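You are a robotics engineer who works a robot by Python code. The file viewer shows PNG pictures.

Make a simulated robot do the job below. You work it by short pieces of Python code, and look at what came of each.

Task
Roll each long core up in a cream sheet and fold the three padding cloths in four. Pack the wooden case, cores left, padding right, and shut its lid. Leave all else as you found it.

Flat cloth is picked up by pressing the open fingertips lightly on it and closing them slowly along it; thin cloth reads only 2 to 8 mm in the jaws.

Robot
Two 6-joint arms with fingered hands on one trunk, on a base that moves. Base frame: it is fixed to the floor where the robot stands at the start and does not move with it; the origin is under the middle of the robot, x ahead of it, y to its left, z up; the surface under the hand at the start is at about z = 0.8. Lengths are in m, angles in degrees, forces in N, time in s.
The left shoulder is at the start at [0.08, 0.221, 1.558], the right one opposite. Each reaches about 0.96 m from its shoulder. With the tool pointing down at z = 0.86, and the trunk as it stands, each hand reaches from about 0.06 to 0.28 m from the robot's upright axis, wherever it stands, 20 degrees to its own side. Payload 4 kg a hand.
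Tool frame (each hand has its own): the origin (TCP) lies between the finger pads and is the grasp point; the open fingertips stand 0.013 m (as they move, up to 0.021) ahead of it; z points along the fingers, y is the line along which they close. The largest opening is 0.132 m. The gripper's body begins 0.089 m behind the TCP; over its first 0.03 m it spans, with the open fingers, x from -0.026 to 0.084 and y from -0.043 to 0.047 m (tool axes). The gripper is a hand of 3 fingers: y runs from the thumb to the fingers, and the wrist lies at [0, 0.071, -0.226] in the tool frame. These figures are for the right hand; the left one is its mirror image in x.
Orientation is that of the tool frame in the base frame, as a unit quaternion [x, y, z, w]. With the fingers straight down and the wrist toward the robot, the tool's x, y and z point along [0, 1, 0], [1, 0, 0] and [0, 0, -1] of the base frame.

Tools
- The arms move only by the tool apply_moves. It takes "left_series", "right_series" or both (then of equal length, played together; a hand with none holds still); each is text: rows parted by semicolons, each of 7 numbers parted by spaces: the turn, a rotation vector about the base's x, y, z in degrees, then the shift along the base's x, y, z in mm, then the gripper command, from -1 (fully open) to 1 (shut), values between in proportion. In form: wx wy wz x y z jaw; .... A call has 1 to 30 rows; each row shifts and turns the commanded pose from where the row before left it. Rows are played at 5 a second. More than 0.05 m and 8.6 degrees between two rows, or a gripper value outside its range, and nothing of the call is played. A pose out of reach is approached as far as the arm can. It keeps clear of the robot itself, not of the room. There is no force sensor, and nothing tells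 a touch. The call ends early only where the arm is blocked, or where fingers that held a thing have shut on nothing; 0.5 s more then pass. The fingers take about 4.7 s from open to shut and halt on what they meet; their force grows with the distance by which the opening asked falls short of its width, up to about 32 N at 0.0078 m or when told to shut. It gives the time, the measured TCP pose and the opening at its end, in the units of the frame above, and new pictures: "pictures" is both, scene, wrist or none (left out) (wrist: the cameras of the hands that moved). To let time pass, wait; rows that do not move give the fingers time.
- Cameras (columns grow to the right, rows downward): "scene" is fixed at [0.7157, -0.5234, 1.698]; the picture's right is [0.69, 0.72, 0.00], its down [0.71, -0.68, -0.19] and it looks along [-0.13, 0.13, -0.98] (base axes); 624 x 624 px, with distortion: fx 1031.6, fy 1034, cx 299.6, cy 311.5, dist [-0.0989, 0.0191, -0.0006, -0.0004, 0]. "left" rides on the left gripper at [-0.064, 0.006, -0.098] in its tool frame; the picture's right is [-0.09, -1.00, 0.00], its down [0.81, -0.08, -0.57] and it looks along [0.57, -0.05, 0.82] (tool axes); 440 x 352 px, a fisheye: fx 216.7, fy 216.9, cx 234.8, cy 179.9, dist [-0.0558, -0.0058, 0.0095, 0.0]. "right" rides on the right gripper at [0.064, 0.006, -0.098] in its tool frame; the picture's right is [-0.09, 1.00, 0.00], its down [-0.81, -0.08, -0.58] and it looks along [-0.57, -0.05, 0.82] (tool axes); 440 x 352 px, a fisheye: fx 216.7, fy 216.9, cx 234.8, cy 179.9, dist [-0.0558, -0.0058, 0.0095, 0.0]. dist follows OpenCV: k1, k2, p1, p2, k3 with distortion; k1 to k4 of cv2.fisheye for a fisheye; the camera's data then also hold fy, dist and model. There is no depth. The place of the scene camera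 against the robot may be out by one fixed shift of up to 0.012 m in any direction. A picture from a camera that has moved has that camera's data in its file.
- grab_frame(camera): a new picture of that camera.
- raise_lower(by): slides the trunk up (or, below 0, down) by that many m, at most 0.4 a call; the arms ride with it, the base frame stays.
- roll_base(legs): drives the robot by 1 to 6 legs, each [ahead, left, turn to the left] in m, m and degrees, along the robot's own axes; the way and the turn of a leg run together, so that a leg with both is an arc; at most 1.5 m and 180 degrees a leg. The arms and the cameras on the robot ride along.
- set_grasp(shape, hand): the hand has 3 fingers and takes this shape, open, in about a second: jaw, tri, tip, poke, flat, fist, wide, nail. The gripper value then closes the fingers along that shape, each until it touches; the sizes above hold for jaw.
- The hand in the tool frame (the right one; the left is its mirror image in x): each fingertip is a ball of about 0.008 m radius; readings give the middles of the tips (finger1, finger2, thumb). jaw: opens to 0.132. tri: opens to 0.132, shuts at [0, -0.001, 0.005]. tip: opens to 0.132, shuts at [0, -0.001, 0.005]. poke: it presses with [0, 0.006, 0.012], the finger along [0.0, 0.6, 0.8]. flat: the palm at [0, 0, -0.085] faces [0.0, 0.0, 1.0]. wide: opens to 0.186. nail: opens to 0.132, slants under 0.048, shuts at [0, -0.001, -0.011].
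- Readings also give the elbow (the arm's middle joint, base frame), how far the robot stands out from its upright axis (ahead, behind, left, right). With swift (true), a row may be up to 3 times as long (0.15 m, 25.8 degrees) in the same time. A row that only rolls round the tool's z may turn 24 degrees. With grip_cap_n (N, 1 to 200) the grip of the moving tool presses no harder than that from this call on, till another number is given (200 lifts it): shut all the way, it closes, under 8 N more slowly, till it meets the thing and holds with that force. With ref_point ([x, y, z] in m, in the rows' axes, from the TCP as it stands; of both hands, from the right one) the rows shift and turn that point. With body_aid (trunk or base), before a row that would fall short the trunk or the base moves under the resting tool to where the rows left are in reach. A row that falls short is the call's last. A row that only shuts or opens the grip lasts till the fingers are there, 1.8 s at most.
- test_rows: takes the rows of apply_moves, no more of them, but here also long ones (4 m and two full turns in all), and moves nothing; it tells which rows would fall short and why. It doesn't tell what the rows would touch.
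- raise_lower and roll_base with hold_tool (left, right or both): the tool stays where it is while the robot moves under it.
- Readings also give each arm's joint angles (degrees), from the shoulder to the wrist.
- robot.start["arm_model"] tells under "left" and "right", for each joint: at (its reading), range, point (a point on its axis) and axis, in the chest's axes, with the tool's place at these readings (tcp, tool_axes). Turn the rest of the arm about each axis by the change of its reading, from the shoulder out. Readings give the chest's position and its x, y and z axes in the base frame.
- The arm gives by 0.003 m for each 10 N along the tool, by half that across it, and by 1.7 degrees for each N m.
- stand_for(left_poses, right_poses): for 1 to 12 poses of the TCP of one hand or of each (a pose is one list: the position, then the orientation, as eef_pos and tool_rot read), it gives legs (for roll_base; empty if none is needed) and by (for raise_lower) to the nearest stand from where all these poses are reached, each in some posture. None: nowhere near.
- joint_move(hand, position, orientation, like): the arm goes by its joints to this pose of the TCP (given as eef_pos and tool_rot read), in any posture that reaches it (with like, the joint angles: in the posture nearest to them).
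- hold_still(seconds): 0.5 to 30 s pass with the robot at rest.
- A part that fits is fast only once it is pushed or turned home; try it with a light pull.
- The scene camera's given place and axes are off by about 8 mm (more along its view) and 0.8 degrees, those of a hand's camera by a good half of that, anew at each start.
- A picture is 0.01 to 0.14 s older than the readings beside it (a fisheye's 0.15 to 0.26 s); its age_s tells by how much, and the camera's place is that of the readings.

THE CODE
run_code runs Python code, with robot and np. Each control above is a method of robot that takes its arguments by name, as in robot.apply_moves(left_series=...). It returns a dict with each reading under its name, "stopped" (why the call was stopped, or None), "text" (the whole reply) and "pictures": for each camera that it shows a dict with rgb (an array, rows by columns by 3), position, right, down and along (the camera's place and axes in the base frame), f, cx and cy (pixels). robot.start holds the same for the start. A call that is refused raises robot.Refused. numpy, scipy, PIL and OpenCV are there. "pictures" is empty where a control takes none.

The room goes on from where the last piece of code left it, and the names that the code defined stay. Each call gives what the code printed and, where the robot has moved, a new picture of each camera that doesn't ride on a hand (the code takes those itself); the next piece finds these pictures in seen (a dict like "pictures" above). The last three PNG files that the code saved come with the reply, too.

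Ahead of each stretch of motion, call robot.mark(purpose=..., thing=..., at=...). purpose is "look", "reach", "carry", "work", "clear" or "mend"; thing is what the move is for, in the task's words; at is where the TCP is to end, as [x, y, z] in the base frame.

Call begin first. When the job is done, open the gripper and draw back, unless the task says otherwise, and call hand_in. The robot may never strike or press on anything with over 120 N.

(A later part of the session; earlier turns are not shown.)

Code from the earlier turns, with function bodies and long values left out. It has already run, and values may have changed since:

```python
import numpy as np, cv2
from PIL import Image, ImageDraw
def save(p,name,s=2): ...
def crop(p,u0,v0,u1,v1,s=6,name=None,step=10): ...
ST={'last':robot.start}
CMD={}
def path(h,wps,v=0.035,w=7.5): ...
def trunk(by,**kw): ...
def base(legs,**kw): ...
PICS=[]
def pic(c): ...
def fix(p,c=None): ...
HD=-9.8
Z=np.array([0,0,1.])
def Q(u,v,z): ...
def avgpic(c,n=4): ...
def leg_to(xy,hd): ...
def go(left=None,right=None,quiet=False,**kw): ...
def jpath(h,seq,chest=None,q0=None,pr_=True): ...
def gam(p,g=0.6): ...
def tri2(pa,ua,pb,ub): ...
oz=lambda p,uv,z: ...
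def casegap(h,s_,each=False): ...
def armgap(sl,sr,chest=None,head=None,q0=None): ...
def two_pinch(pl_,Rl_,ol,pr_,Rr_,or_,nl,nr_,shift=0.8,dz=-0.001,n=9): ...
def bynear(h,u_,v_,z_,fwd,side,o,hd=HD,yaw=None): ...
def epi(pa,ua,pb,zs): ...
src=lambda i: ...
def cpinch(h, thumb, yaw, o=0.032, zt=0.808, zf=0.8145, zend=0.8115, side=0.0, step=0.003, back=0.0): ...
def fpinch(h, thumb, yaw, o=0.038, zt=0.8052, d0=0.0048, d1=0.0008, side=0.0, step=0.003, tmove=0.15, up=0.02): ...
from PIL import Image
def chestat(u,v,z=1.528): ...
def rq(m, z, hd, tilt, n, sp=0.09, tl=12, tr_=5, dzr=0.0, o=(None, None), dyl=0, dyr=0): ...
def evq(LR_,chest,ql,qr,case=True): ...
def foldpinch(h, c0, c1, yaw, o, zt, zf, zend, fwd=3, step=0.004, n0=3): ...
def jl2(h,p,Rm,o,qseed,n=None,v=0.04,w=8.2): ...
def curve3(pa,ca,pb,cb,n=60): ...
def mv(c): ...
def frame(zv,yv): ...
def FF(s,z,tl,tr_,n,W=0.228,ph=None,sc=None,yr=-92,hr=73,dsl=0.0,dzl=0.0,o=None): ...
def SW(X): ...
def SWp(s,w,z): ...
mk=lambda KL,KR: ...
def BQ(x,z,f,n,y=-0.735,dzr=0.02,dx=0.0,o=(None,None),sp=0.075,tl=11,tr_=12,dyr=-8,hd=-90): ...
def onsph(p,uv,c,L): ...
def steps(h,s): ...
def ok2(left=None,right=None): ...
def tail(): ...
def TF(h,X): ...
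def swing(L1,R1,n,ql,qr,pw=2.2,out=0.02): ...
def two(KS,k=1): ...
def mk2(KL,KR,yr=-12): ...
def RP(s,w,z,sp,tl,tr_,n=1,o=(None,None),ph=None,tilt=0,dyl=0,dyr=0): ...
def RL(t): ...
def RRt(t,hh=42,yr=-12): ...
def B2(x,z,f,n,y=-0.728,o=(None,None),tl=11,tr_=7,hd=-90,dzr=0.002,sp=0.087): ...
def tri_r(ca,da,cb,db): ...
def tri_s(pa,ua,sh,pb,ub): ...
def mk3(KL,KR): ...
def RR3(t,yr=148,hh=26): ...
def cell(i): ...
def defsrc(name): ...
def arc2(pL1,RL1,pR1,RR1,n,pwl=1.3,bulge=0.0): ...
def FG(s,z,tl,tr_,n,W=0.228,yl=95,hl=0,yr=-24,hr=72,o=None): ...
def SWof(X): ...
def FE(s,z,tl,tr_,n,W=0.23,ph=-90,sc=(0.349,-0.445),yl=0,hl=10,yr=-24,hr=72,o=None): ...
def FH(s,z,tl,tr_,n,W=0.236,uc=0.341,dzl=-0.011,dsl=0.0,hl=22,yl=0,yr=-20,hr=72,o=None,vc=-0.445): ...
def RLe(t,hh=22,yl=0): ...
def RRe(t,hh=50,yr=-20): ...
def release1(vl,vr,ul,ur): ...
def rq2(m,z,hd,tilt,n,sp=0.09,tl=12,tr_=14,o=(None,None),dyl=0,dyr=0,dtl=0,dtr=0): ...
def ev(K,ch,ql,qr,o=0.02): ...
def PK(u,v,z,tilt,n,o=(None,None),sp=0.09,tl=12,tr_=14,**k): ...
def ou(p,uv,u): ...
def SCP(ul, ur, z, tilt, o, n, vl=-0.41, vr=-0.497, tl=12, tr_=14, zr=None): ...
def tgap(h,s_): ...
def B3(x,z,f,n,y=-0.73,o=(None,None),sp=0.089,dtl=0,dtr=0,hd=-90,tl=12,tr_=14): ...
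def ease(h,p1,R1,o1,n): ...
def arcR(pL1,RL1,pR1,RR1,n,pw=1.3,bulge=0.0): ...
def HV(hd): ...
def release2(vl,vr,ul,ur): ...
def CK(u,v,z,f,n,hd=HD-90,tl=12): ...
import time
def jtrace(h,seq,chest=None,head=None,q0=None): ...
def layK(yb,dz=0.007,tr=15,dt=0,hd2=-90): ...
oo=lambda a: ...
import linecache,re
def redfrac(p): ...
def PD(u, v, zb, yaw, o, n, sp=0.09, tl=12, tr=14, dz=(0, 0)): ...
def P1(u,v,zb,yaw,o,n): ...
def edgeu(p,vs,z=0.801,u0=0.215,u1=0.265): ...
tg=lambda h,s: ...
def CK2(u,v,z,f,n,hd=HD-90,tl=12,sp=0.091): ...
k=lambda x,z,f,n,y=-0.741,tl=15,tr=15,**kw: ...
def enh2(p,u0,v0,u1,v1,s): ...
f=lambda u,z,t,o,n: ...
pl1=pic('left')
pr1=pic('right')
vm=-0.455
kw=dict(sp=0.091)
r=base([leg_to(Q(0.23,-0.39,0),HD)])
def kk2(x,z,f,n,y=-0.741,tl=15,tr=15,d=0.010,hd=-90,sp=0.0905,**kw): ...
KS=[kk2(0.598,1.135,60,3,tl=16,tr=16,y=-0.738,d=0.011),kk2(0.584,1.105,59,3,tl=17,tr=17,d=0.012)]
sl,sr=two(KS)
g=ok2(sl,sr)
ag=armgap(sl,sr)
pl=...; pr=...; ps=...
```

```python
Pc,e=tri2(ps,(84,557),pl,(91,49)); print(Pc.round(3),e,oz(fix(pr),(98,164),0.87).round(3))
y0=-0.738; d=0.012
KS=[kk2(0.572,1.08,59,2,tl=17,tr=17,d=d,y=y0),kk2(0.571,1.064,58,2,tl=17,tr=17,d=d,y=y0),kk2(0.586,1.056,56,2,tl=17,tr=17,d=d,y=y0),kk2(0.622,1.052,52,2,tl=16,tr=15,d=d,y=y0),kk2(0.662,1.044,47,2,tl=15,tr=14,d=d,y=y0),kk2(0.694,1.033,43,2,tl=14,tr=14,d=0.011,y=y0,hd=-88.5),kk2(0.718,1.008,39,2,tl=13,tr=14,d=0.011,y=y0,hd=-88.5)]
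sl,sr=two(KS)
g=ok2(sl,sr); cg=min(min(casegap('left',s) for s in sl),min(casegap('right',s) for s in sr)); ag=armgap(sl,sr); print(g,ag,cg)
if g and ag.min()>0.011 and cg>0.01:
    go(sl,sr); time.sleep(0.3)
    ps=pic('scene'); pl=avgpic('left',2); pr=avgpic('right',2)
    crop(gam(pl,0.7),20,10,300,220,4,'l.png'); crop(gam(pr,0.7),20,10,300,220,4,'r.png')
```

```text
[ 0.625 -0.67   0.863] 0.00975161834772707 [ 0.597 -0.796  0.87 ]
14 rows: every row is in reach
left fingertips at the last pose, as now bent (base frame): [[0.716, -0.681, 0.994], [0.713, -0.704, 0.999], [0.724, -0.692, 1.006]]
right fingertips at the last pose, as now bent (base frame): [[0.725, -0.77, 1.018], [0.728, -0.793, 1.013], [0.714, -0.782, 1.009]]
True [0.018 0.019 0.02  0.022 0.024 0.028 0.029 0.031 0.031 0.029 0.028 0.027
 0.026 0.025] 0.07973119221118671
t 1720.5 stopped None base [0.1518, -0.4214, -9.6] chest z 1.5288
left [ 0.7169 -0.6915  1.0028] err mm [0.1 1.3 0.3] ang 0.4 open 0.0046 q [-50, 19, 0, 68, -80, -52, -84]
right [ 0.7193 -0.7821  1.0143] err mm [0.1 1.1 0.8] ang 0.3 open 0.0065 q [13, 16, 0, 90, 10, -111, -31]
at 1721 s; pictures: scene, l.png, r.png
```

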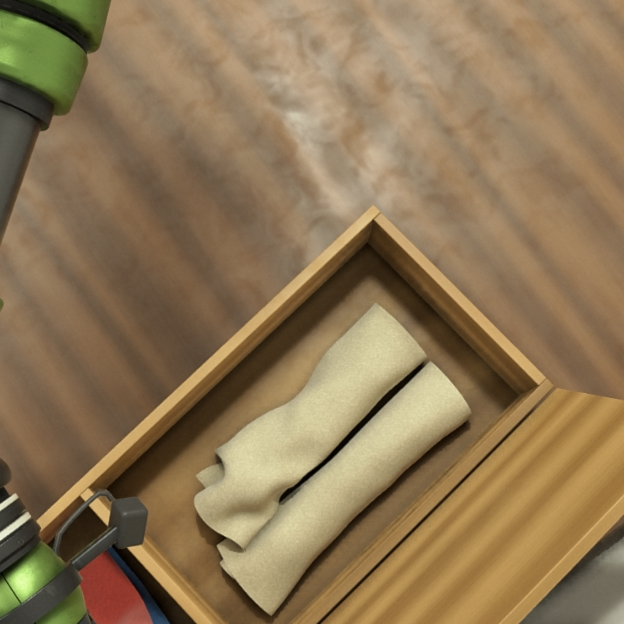

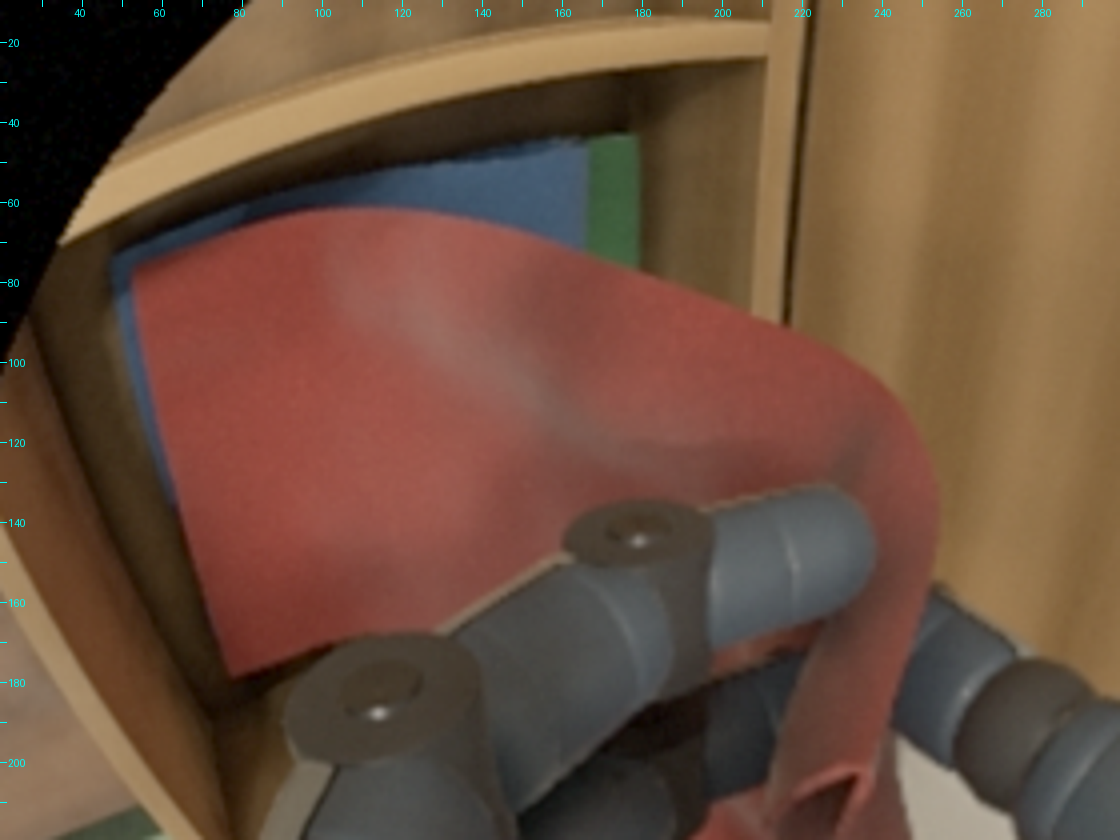

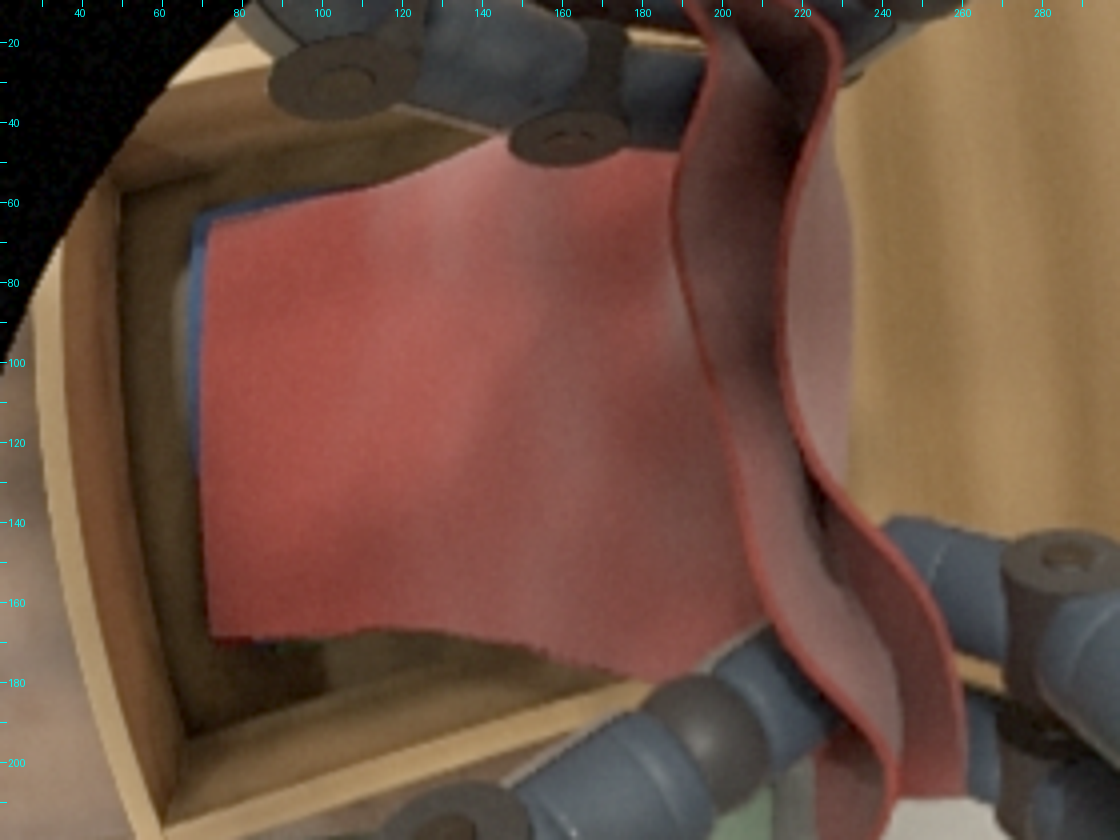

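```python
print(tri2(pl,(52,78),pr,(72,66)),tri2(pl,(77,179),pr,(72,169)))
y1=-0.733
KS=[kk2(0.738,0.978,33,3,y=-0.736,tl=12,tr=14,d=0.011,hd=-87),kk2(0.744,0.942,27,2,y=-0.734,tl=12,tr=14,d=0.010,hd=-90),kk2(0.734,0.913,23,2,y=y1,tl=12,tr=14,d=0.007,hd=-94),kk2(0.704,0.889,19,3,y=y1,tl=12,tr=14,d=0.003,hd=-98),kk2(0.676,0.869,15,3,y=y1,tl=12,tr=14,d=0.0,hd=-100),kk2(0.658,0.857,11,3,y=y1,tl=12,tr=14,d=0.0,hd=-101)]
sl,sr=two(KS)
g=ok2(sl,sr); cg=[round(float(min(casegap('left',a),casegap('right',b))),3) for a,b in zip(sl,sr)]; ag=armgap(sl,sr); print(g,ag,cg)
print([int(q[5]) for q,e in jpath('right',sr,pr_=False)],[int(q[3]) for q,e in jpath('left',sl,pr_=False)])
```

```text
(array([ 0.62500789, -0.65831667,  0.8210325 ]), np.float64(0.006111563732131424)) (array([ 0.61375419, -0.78547669,  0.83681001]), np.float64(0.003907954531268788))
16 rows: every row is in reach
left fingertips at the last pose, as now bent (base frame): [[0.665, -0.676, 0.85], [0.659, -0.699, 0.856], [0.674, -0.69, 0.857]]
right fingertips at the last pose, as now bent (base frame): [[0.659, -0.765, 0.858], [0.654, -0.788, 0.853], [0.643, -0.775, 0.855]]
True [0.024 0.023 0.022 0.022 0.022 0.022 0.022 0.022 0.022 0.022 0.022 0.022
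 0.022 0.022 0.022 0.022] [0.07, 0.061, 0.052, 0.045, 0.04, 0.038, 0.034, 0.03, 0.025, 0.022, 0.019, 0.017, 0.015, 0.013, 0.011, 0.006]
[-109, -109, -108, -107, -106, -105, -104, -104, -105, -105, -105, -106, -106, -106, -107, -107] [63, 60, 56, 53, 50, 48, 47, 46, 46, 47, 47, 47, 47, 46, 46, 46]
at 1721 s; pictures: scene
```

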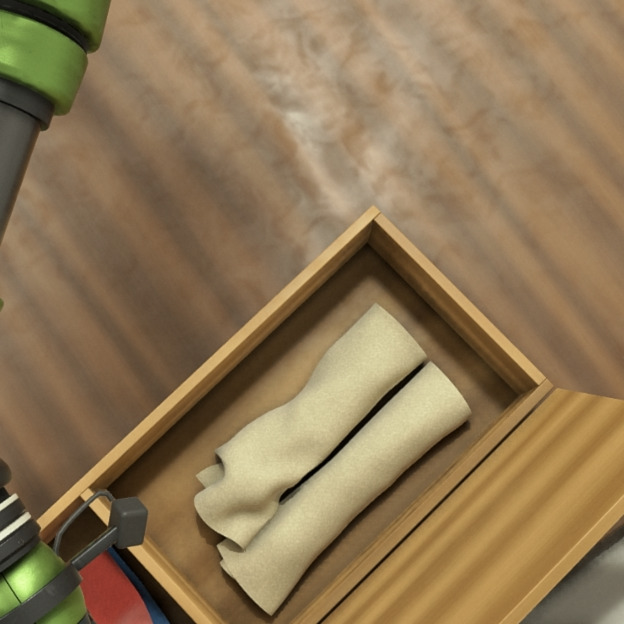

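```python
y1=-0.728
KS=[kk2(0.738,0.978,33,3,y=-0.734,tl=12,tr=14,d=0.011,hd=-87),kk2(0.744,0.942,27,2,y=-0.731,tl=12,tr=14,d=0.010,hd=-90),kk2(0.734,0.913,23,2,y=y1,tl=12,tr=14,d=0.007,hd=-94),kk2(0.704,0.889,19,3,y=y1,tl=12,tr=14,d=0.003,hd=-98),kk2(0.676,0.869,14,3,y=y1,tl=12,tr=14,d=0.0,hd=-100),kk2(0.659,0.857,9,3,y=y1,tl=12,tr=14,d=0.0,hd=-101)]
sl,sr=two(KS)
g=ok2(sl,sr); cg=[round(float(min(casegap('left',a),casegap('right',b))),3) for a,b in zip(sl,sr)]; ag=armgap(sl,sr); print(g,ag.min(),cg)
if g and ag.min()>0.011 and min(cg)>0.004:
    robot.mark(purpose='work',thing='second fold of the red padding cloth',at=[0.659,-0.728,0.857])
    go(sl,sr)
    pl=avgpic('left',2); pr=avgpic('right',2)
    save(gam(pl,0.7),'l.png',2); save(gam(pr,0.7),'r.png',2)
```

```text
16 rows: every row is in reach
left fingertips at the last pose, as now bent (base frame): [[0.665, -0.671, 0.85], [0.66, -0.694, 0.856], [0.675, -0.685, 0.857]]
right fingertips at the last pose, as now bent (base frame): [[0.66, -0.76, 0.857], [0.655, -0.783, 0.853], [0.644, -0.77, 0.855]]
True 0.022 [0.07, 0.061, 0.052, 0.045, 0.04, 0.038, 0.03, 0.025, 0.021, 0.018, 0.015, 0.012, 0.011, 0.009, 0.008, 0.007]
t 1724.8 stopped None base [0.1517, -0.4214, -9.6] chest z 1.5288
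left [ 0.6675 -0.6829  0.8576] err mm [-0.1  0.7  0.6] ang 0.1 open 0.0046 q [-43, 24, 0, 50, -42, -35, -107]
right [ 0.6499 -0.7714  0.8573] err mm [-0.5  1.   0.3] ang 0.3 open 0.0055 q [11, 24, 0, 53, 6, -110, -15]
at 1725 s; pictures: scene, l.png, r.png
```

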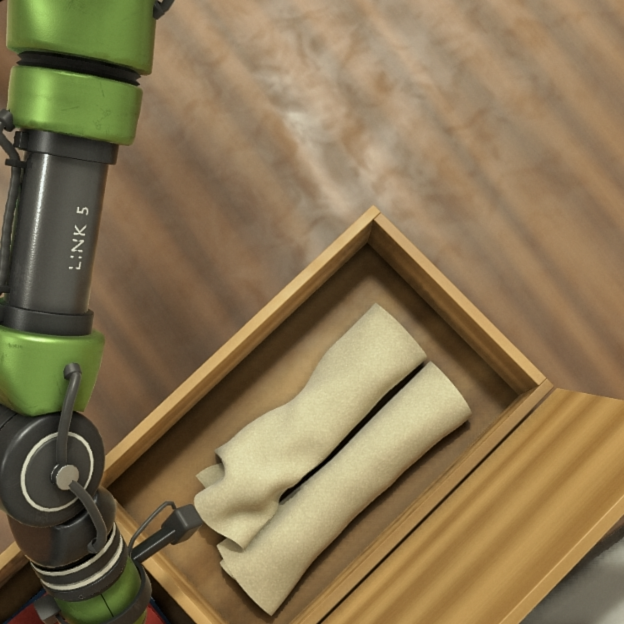

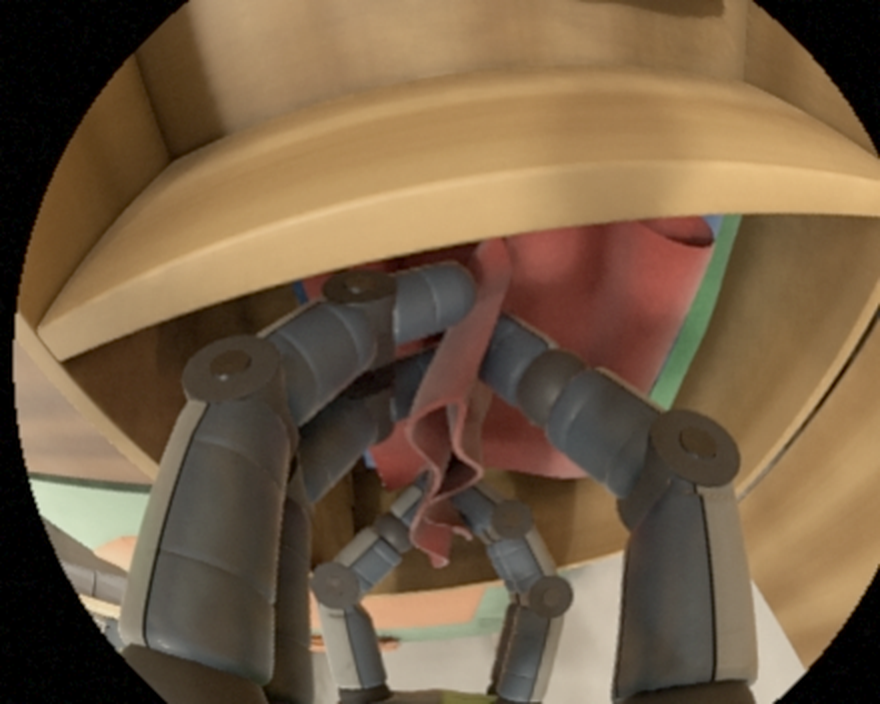

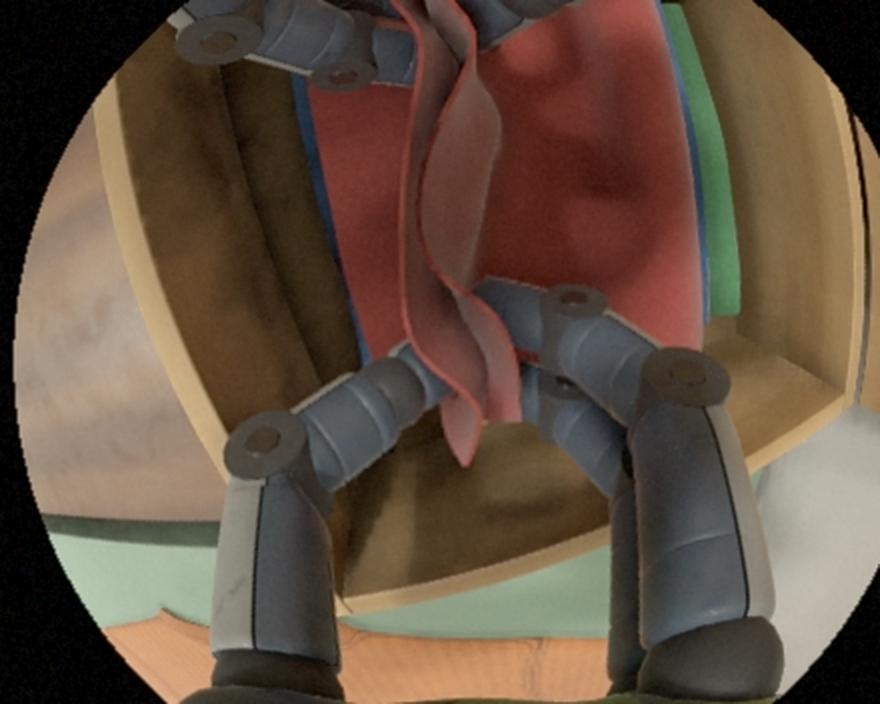

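```python
k3=lambda x,z,f,n,o,hd=-99,tl=12,sp=0.0905,y=y1,dtr=0: kk2(x,z,f,n,y=y,tl=tl,tr=14,d=0.0,hd=hd,sp=sp,o=oo(o),dtr=dtr)
RK=[k3(0.659,0.855,6,2,0.010,hd=-100),k3(0.657,0.856,3,4,0.026),k3(0.652,0.866,5,3,0.027,hd=-97),k3(0.644,0.888,14,3,0.027,hd=-94),k3(0.636,0.916,24,3,0.027,hd=-91),k3(0.634,0.955,35,3,0.035,hd=-90,tl=15,sp=0.10,y=-0.725)]
sl,sr=two(RK)
g=ok2(sl,sr); cg=[round(float(min(casegap('left',a),casegap('right',b))),4) for a,b in zip(sl,sr)]; ag=armgap(sl,sr); print(g,ag.min(),cg)
if g and ag.min()>0.011 and min(cg)>0.003:
    robot.mark(purpose='clear',thing='red padding cloth',at=[0.634,-0.725,0.955])
    go(sl,sr); time.sleep(0.3)
    ps=pic('scene'); pl=avgpic('left',2); pr=avgpic('right',2)
    save(gam(pl,0.7),'l.png',2); save(gam(pr,0.7),'r.png',2)
```

```text
18 rows: every row is in reach
left fingertips at the last pose, as now bent (base frame): [[0.633, -0.664, 0.946], [0.629, -0.687, 0.952], [0.641, -0.675, 0.957]]
right fingertips at the last pose, as now bent (base frame): [[0.64, -0.761, 0.958], [0.642, -0.785, 0.954], [0.629, -0.773, 0.949]]
True 0.021 [0.0068, 0.0068, 0.0068, 0.0069, 0.0067, 0.0064, 0.006, 0.0053, 0.0056, 0.0054, 0.0055, 0.0082, 0.0131, 0.0176, 0.0243, 0.0322, 0.0415, 0.0504]
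t 1729.0 stopped None base [0.1517, -0.4214, -9.6] chest z 1.5288
left [ 0.6339 -0.6743  0.955 ] err mm [-0.1  0.7  0. ] ang 0.3 open 0.0341 q [-56, 10, 0, 75, -77, -54, -81]
right [ 0.6343 -0.7738  0.955 ] err mm [0.3 1.2 0. ] ang 0.2 open 0.0337 q [16, 4, 0, 95, 7, -109, -32]
at 1729 s; pictures: scene, l.png, r.png
```

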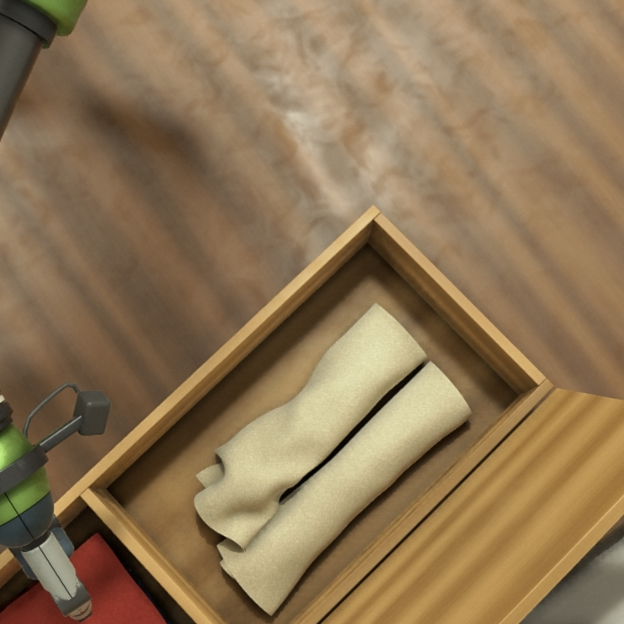

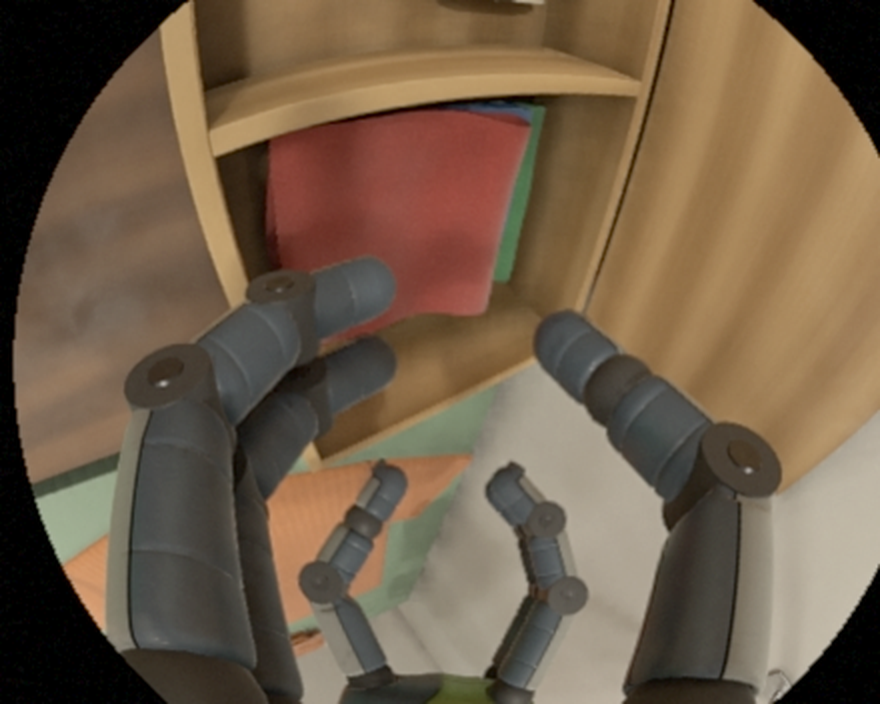

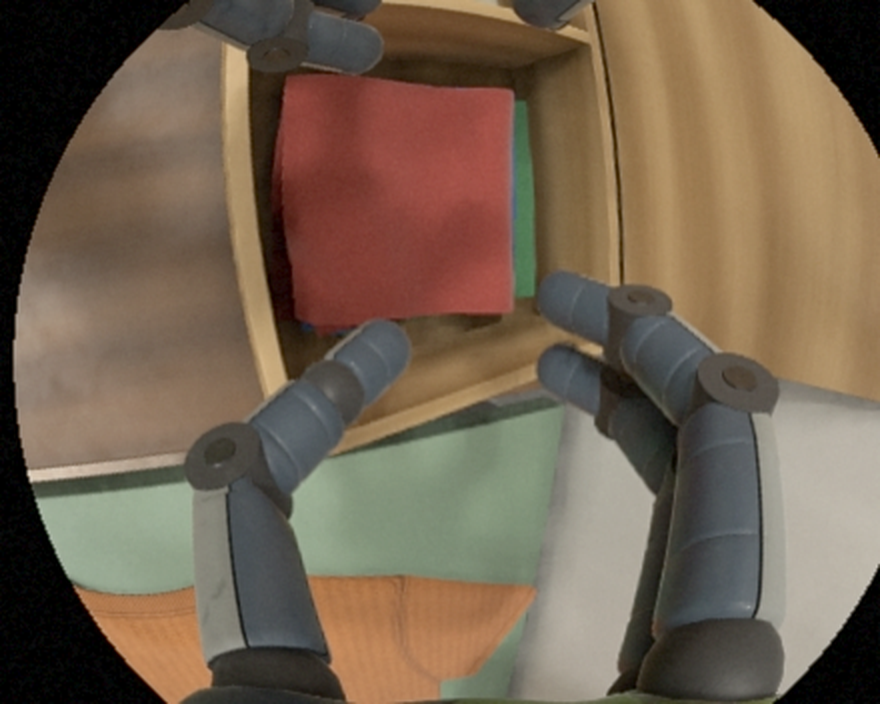

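```python
for n in ['fork','hand_on_handle','lidp','lidang','lidgap']: print(defsrc(n))
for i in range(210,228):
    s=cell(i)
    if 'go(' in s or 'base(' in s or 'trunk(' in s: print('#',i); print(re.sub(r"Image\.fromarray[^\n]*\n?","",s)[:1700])
```

```text
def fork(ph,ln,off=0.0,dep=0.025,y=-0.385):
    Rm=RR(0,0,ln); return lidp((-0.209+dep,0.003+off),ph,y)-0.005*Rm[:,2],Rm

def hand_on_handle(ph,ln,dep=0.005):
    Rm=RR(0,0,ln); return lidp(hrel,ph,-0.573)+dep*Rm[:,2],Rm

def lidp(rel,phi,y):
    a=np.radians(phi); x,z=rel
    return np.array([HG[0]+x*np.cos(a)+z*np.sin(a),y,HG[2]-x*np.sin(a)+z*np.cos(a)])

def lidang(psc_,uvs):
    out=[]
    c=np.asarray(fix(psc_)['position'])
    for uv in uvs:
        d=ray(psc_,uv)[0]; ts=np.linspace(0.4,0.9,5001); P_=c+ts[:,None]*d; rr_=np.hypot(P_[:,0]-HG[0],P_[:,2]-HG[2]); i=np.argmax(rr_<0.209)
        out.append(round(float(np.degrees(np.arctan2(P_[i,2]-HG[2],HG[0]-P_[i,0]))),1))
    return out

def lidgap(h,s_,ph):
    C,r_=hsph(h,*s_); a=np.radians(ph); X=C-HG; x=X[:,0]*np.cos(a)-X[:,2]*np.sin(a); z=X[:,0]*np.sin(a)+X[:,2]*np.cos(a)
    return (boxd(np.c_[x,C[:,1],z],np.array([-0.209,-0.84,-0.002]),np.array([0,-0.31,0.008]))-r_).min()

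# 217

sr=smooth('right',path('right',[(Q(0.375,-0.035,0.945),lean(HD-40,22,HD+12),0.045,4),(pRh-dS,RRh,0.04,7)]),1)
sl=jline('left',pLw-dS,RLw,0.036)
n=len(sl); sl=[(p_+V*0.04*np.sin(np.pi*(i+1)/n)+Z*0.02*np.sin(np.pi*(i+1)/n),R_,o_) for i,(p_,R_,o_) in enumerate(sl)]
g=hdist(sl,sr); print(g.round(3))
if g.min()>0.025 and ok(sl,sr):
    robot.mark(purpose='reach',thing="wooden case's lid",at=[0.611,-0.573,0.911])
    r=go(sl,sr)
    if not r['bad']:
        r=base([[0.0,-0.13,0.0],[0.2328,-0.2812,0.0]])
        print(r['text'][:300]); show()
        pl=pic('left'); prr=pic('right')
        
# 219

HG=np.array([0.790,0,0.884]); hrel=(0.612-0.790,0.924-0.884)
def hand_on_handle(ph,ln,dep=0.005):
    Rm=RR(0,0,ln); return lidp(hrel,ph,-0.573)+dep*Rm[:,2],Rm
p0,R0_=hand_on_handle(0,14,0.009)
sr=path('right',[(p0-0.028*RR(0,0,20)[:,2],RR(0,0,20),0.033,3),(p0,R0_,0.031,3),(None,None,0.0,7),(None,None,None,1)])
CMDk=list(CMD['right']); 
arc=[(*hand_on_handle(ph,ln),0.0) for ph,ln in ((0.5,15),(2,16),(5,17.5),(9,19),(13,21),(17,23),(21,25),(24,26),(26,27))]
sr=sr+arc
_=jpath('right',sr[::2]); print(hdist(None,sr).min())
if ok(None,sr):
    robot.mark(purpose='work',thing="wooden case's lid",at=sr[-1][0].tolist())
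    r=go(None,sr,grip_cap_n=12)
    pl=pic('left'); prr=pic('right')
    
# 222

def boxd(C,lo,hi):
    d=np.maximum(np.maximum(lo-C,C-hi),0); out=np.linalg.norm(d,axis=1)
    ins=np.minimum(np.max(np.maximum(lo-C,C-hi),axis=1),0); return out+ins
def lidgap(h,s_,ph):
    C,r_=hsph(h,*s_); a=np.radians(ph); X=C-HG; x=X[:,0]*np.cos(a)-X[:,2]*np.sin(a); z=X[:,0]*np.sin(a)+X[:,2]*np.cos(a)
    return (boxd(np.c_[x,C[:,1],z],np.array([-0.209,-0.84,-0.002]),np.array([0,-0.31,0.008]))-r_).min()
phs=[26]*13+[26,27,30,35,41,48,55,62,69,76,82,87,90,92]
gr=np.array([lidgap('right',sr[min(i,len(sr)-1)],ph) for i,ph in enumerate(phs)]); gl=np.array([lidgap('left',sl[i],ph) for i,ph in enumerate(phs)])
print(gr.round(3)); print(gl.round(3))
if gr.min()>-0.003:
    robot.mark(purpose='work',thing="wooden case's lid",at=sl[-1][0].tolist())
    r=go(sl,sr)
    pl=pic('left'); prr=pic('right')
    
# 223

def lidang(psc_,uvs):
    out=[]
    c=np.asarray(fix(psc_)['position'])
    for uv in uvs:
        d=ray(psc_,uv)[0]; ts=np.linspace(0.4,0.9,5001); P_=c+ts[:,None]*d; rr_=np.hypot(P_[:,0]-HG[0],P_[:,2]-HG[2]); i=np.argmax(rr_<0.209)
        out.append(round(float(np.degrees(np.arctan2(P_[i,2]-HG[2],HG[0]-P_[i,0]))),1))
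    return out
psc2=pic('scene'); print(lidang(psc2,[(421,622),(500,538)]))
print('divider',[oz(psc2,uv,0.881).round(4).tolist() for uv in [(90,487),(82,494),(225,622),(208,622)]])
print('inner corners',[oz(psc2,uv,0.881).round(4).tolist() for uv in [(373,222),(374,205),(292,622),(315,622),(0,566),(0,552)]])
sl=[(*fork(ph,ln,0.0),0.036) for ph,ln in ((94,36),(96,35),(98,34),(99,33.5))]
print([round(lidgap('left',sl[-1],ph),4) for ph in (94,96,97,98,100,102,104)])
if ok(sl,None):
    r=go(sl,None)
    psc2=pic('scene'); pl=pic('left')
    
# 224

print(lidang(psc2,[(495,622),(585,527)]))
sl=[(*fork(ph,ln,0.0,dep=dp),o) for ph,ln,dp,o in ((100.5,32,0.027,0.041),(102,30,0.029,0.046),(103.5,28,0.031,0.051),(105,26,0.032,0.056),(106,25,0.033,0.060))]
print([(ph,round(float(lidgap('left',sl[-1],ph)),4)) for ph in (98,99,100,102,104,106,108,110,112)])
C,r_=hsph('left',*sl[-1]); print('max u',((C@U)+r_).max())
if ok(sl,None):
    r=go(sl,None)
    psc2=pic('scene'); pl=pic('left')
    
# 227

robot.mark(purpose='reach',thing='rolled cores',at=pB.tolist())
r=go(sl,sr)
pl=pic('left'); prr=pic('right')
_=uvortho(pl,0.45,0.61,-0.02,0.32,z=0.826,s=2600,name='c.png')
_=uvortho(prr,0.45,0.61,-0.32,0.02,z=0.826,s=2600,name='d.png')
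at 1729 s; pictures: none, as the robot has not moved
```

```python
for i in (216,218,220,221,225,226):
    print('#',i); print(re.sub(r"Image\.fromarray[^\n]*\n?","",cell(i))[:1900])
print(defsrc('RR'))
ids=[p['id'] for p in PICS[257:272]]
im=Image.new('RGB',(440*4,352*4))
for j,i in enumerate(ids):
    t=Image.fromarray(gam(PICS[i],0.8)['rgb']).resize((440,352)); ImageDraw.Draw(t).text((5,5),str(i)+PICS[i]['cam'],fill=(255,255,0)); im.paste(t,((j%4)*440,(j//4)*352))
im.save('lid_old.png')
```

```text
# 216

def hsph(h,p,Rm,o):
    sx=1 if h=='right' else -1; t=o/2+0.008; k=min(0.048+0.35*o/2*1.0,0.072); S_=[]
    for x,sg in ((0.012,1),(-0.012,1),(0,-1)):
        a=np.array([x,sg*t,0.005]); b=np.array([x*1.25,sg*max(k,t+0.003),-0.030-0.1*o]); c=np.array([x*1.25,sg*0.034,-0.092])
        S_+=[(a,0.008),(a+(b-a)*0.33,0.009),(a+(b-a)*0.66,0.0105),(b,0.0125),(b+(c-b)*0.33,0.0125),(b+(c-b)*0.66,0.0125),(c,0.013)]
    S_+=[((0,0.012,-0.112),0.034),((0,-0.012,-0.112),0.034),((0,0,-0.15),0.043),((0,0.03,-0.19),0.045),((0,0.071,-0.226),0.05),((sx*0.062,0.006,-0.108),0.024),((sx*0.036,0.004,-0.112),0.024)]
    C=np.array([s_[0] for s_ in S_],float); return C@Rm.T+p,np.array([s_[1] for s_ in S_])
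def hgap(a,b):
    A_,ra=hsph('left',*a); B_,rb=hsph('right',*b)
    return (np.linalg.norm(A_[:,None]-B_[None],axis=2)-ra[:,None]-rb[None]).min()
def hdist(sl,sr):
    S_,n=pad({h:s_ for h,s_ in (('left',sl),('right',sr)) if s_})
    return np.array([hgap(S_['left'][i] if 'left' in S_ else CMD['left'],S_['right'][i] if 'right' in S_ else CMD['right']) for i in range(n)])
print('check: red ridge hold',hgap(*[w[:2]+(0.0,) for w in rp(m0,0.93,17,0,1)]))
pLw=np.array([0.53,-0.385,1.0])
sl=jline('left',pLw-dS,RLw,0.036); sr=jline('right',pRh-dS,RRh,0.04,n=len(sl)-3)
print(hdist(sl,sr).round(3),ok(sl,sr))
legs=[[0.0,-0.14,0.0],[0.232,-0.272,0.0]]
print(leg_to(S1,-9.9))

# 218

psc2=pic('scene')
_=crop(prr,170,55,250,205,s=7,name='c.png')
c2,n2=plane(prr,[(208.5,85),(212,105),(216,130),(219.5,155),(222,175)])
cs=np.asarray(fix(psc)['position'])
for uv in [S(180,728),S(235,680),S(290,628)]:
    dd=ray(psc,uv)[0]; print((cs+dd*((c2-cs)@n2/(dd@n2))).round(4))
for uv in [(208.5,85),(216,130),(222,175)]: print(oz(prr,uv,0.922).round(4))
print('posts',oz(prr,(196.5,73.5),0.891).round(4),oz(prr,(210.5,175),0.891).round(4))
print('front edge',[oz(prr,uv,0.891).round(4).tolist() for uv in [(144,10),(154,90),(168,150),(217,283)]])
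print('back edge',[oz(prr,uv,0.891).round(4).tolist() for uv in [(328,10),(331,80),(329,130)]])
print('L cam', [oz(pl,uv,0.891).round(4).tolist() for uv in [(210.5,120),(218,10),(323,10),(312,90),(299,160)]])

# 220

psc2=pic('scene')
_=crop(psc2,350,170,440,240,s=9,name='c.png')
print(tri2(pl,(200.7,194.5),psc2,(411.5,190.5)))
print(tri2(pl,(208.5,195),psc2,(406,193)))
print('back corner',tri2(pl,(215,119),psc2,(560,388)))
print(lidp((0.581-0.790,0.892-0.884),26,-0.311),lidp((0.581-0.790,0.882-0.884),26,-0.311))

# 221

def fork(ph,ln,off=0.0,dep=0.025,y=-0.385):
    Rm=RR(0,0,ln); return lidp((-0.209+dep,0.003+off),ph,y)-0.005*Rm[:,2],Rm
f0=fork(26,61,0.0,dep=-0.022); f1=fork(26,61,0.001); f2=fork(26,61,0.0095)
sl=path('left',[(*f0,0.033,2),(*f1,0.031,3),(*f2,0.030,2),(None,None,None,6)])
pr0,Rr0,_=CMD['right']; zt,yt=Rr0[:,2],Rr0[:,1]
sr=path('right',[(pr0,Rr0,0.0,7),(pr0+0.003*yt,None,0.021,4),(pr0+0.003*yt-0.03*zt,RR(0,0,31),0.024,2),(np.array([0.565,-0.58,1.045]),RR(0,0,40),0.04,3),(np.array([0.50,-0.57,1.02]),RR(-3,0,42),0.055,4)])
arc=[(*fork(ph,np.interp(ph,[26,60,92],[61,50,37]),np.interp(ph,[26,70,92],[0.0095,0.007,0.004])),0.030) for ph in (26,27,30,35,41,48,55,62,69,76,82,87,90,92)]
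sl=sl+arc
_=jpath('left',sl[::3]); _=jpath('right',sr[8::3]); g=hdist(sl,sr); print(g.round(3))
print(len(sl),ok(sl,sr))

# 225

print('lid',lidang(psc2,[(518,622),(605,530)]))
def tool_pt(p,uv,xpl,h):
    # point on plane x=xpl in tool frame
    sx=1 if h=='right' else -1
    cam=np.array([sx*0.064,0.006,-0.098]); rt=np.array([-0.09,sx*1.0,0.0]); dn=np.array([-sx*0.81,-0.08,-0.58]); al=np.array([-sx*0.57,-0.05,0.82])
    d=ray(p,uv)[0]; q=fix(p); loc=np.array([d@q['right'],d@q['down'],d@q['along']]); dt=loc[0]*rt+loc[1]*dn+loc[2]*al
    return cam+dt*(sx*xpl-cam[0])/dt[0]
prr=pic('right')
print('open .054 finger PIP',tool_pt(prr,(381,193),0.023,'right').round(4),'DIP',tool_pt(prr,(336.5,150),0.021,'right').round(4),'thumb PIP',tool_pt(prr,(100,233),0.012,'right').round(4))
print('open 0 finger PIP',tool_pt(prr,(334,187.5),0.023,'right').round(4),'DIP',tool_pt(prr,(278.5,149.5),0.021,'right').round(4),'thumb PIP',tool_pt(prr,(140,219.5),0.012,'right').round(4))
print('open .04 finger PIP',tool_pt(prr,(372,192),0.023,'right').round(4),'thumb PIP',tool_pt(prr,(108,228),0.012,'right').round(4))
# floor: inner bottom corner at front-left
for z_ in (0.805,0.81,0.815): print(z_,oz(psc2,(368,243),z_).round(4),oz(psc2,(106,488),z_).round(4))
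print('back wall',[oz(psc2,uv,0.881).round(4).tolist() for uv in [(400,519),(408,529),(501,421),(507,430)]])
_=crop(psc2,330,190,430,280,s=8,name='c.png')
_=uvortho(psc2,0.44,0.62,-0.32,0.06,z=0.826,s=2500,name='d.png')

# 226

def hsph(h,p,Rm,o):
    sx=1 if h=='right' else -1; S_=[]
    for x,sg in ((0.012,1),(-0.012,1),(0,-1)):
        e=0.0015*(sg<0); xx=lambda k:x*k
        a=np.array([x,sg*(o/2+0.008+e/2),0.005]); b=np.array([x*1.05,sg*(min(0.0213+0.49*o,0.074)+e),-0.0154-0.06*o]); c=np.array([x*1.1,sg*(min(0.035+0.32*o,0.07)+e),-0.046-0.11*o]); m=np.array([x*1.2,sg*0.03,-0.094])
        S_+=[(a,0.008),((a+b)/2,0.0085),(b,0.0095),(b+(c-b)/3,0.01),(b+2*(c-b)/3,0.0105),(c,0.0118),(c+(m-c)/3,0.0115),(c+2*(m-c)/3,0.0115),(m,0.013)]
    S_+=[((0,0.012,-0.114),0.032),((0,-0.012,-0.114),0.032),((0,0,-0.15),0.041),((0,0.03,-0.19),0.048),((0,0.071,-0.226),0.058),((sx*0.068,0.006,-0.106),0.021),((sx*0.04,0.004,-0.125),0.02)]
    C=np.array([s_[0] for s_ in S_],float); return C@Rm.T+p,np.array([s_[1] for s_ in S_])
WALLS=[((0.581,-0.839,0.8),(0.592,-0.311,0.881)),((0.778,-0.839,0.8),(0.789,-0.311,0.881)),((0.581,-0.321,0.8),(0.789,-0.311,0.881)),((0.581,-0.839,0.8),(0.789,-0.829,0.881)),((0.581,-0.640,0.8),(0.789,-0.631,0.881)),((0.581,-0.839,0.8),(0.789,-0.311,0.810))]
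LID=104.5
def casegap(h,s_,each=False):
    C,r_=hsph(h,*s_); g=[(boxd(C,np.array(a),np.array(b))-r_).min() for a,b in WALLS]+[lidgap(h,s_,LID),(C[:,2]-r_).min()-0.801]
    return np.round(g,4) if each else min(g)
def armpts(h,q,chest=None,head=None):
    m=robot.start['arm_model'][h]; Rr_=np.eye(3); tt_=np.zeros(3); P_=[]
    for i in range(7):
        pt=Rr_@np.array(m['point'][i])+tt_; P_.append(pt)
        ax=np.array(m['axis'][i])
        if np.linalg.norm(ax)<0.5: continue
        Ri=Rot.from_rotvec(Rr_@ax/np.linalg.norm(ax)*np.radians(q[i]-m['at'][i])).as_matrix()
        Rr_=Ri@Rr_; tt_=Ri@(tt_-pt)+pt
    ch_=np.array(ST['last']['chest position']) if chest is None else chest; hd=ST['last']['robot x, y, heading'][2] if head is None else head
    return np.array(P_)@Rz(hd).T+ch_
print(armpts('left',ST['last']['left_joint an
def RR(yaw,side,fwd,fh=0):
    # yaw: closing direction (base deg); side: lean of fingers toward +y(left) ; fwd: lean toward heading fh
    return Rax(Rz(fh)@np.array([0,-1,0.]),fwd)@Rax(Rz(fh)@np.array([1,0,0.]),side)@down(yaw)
at 1729 s; pictures: lid_old.png
```

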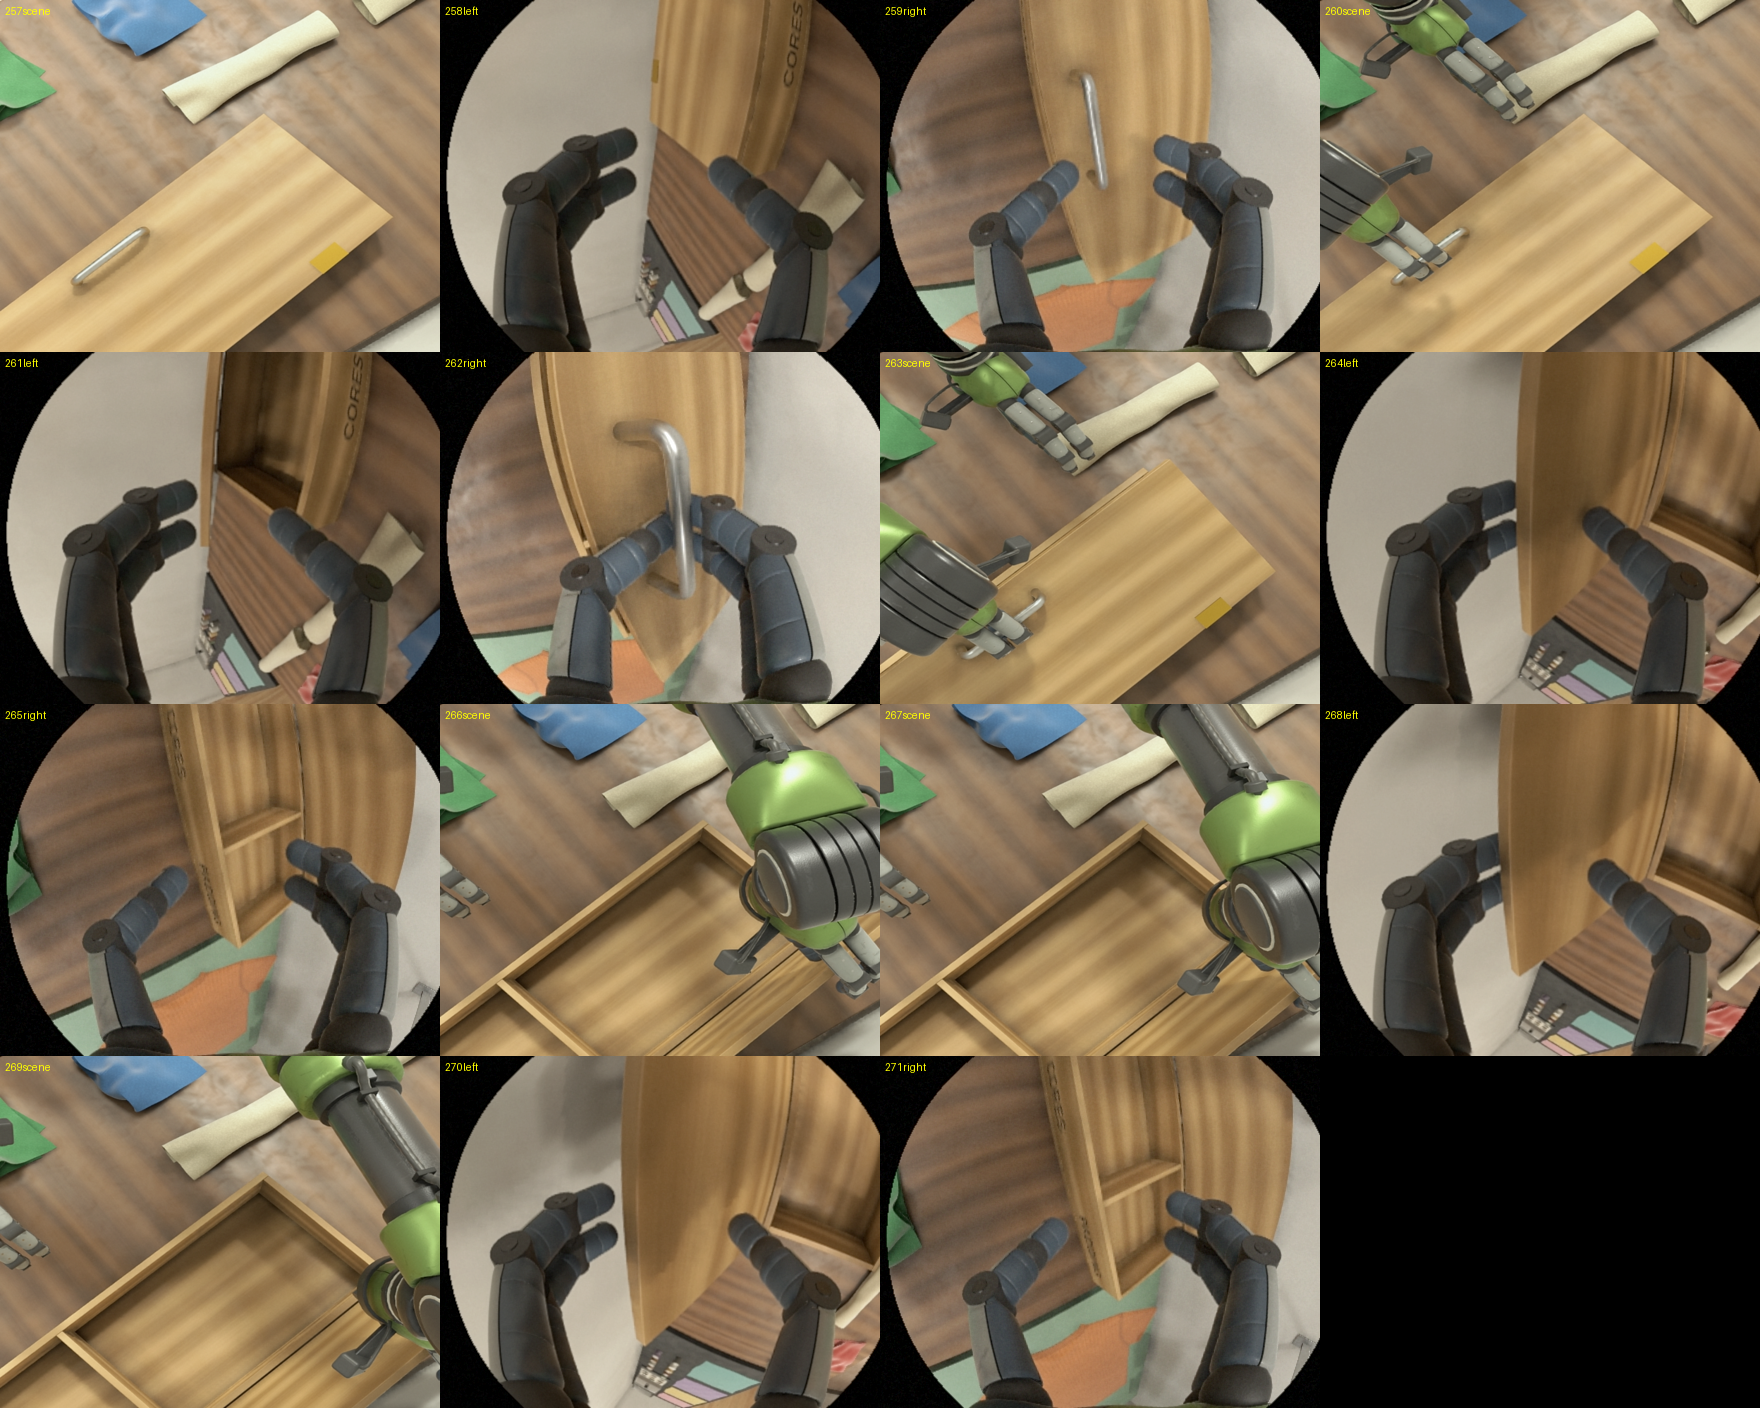

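```python
ps=avgpic('scene',4); crop(gam(ps,1.3),170,280,500,624,3,'s.png',step=20)
for uv in [(376,303),(425,358),(431,362),(470,410),(272,615),(220,563),(244,549),(194,500),(217,451),(295,400),(330,452),(283,497)]: print(uv,oz(fix(ps),uv,0.825).round(3))
ids=list(range(272,304))
im=Image.new('RGB',(330*6,264*6))
for j,i in enumerate(ids):
    t=Image.fromarray(gam(PICS[i],0.9)['rgb']).resize((330,264),Image.LANCZOS); ImageDraw.Draw(t).text((5,5),str(i)+PICS[i]['cam'],fill=(255,255,0)); im.paste(t,((j%6)*330,(j//6)*264))
im.save('roll_old.png')
```

```text
(376, 303) [ 0.631 -0.355  0.825]
(425, 358) [ 0.694 -0.358  0.825]
(431, 362) [ 0.7   -0.357  0.825]
(470, 410) [ 0.752 -0.362  0.825]
(272, 615) [ 0.76  -0.599  0.825]
(220, 563) [ 0.7   -0.601  0.825]
(244, 549) [ 0.705 -0.579  0.825]
(194, 500) [ 0.647 -0.582  0.825]
(217, 451) [ 0.63  -0.541  0.825]
(295, 400) [ 0.644 -0.464  0.825]
(330, 452) [ 0.696 -0.472  0.825]
(283, 497) [ 0.696 -0.526  0.825]
at 1729 s; pictures: s.png, roll_old.png
```

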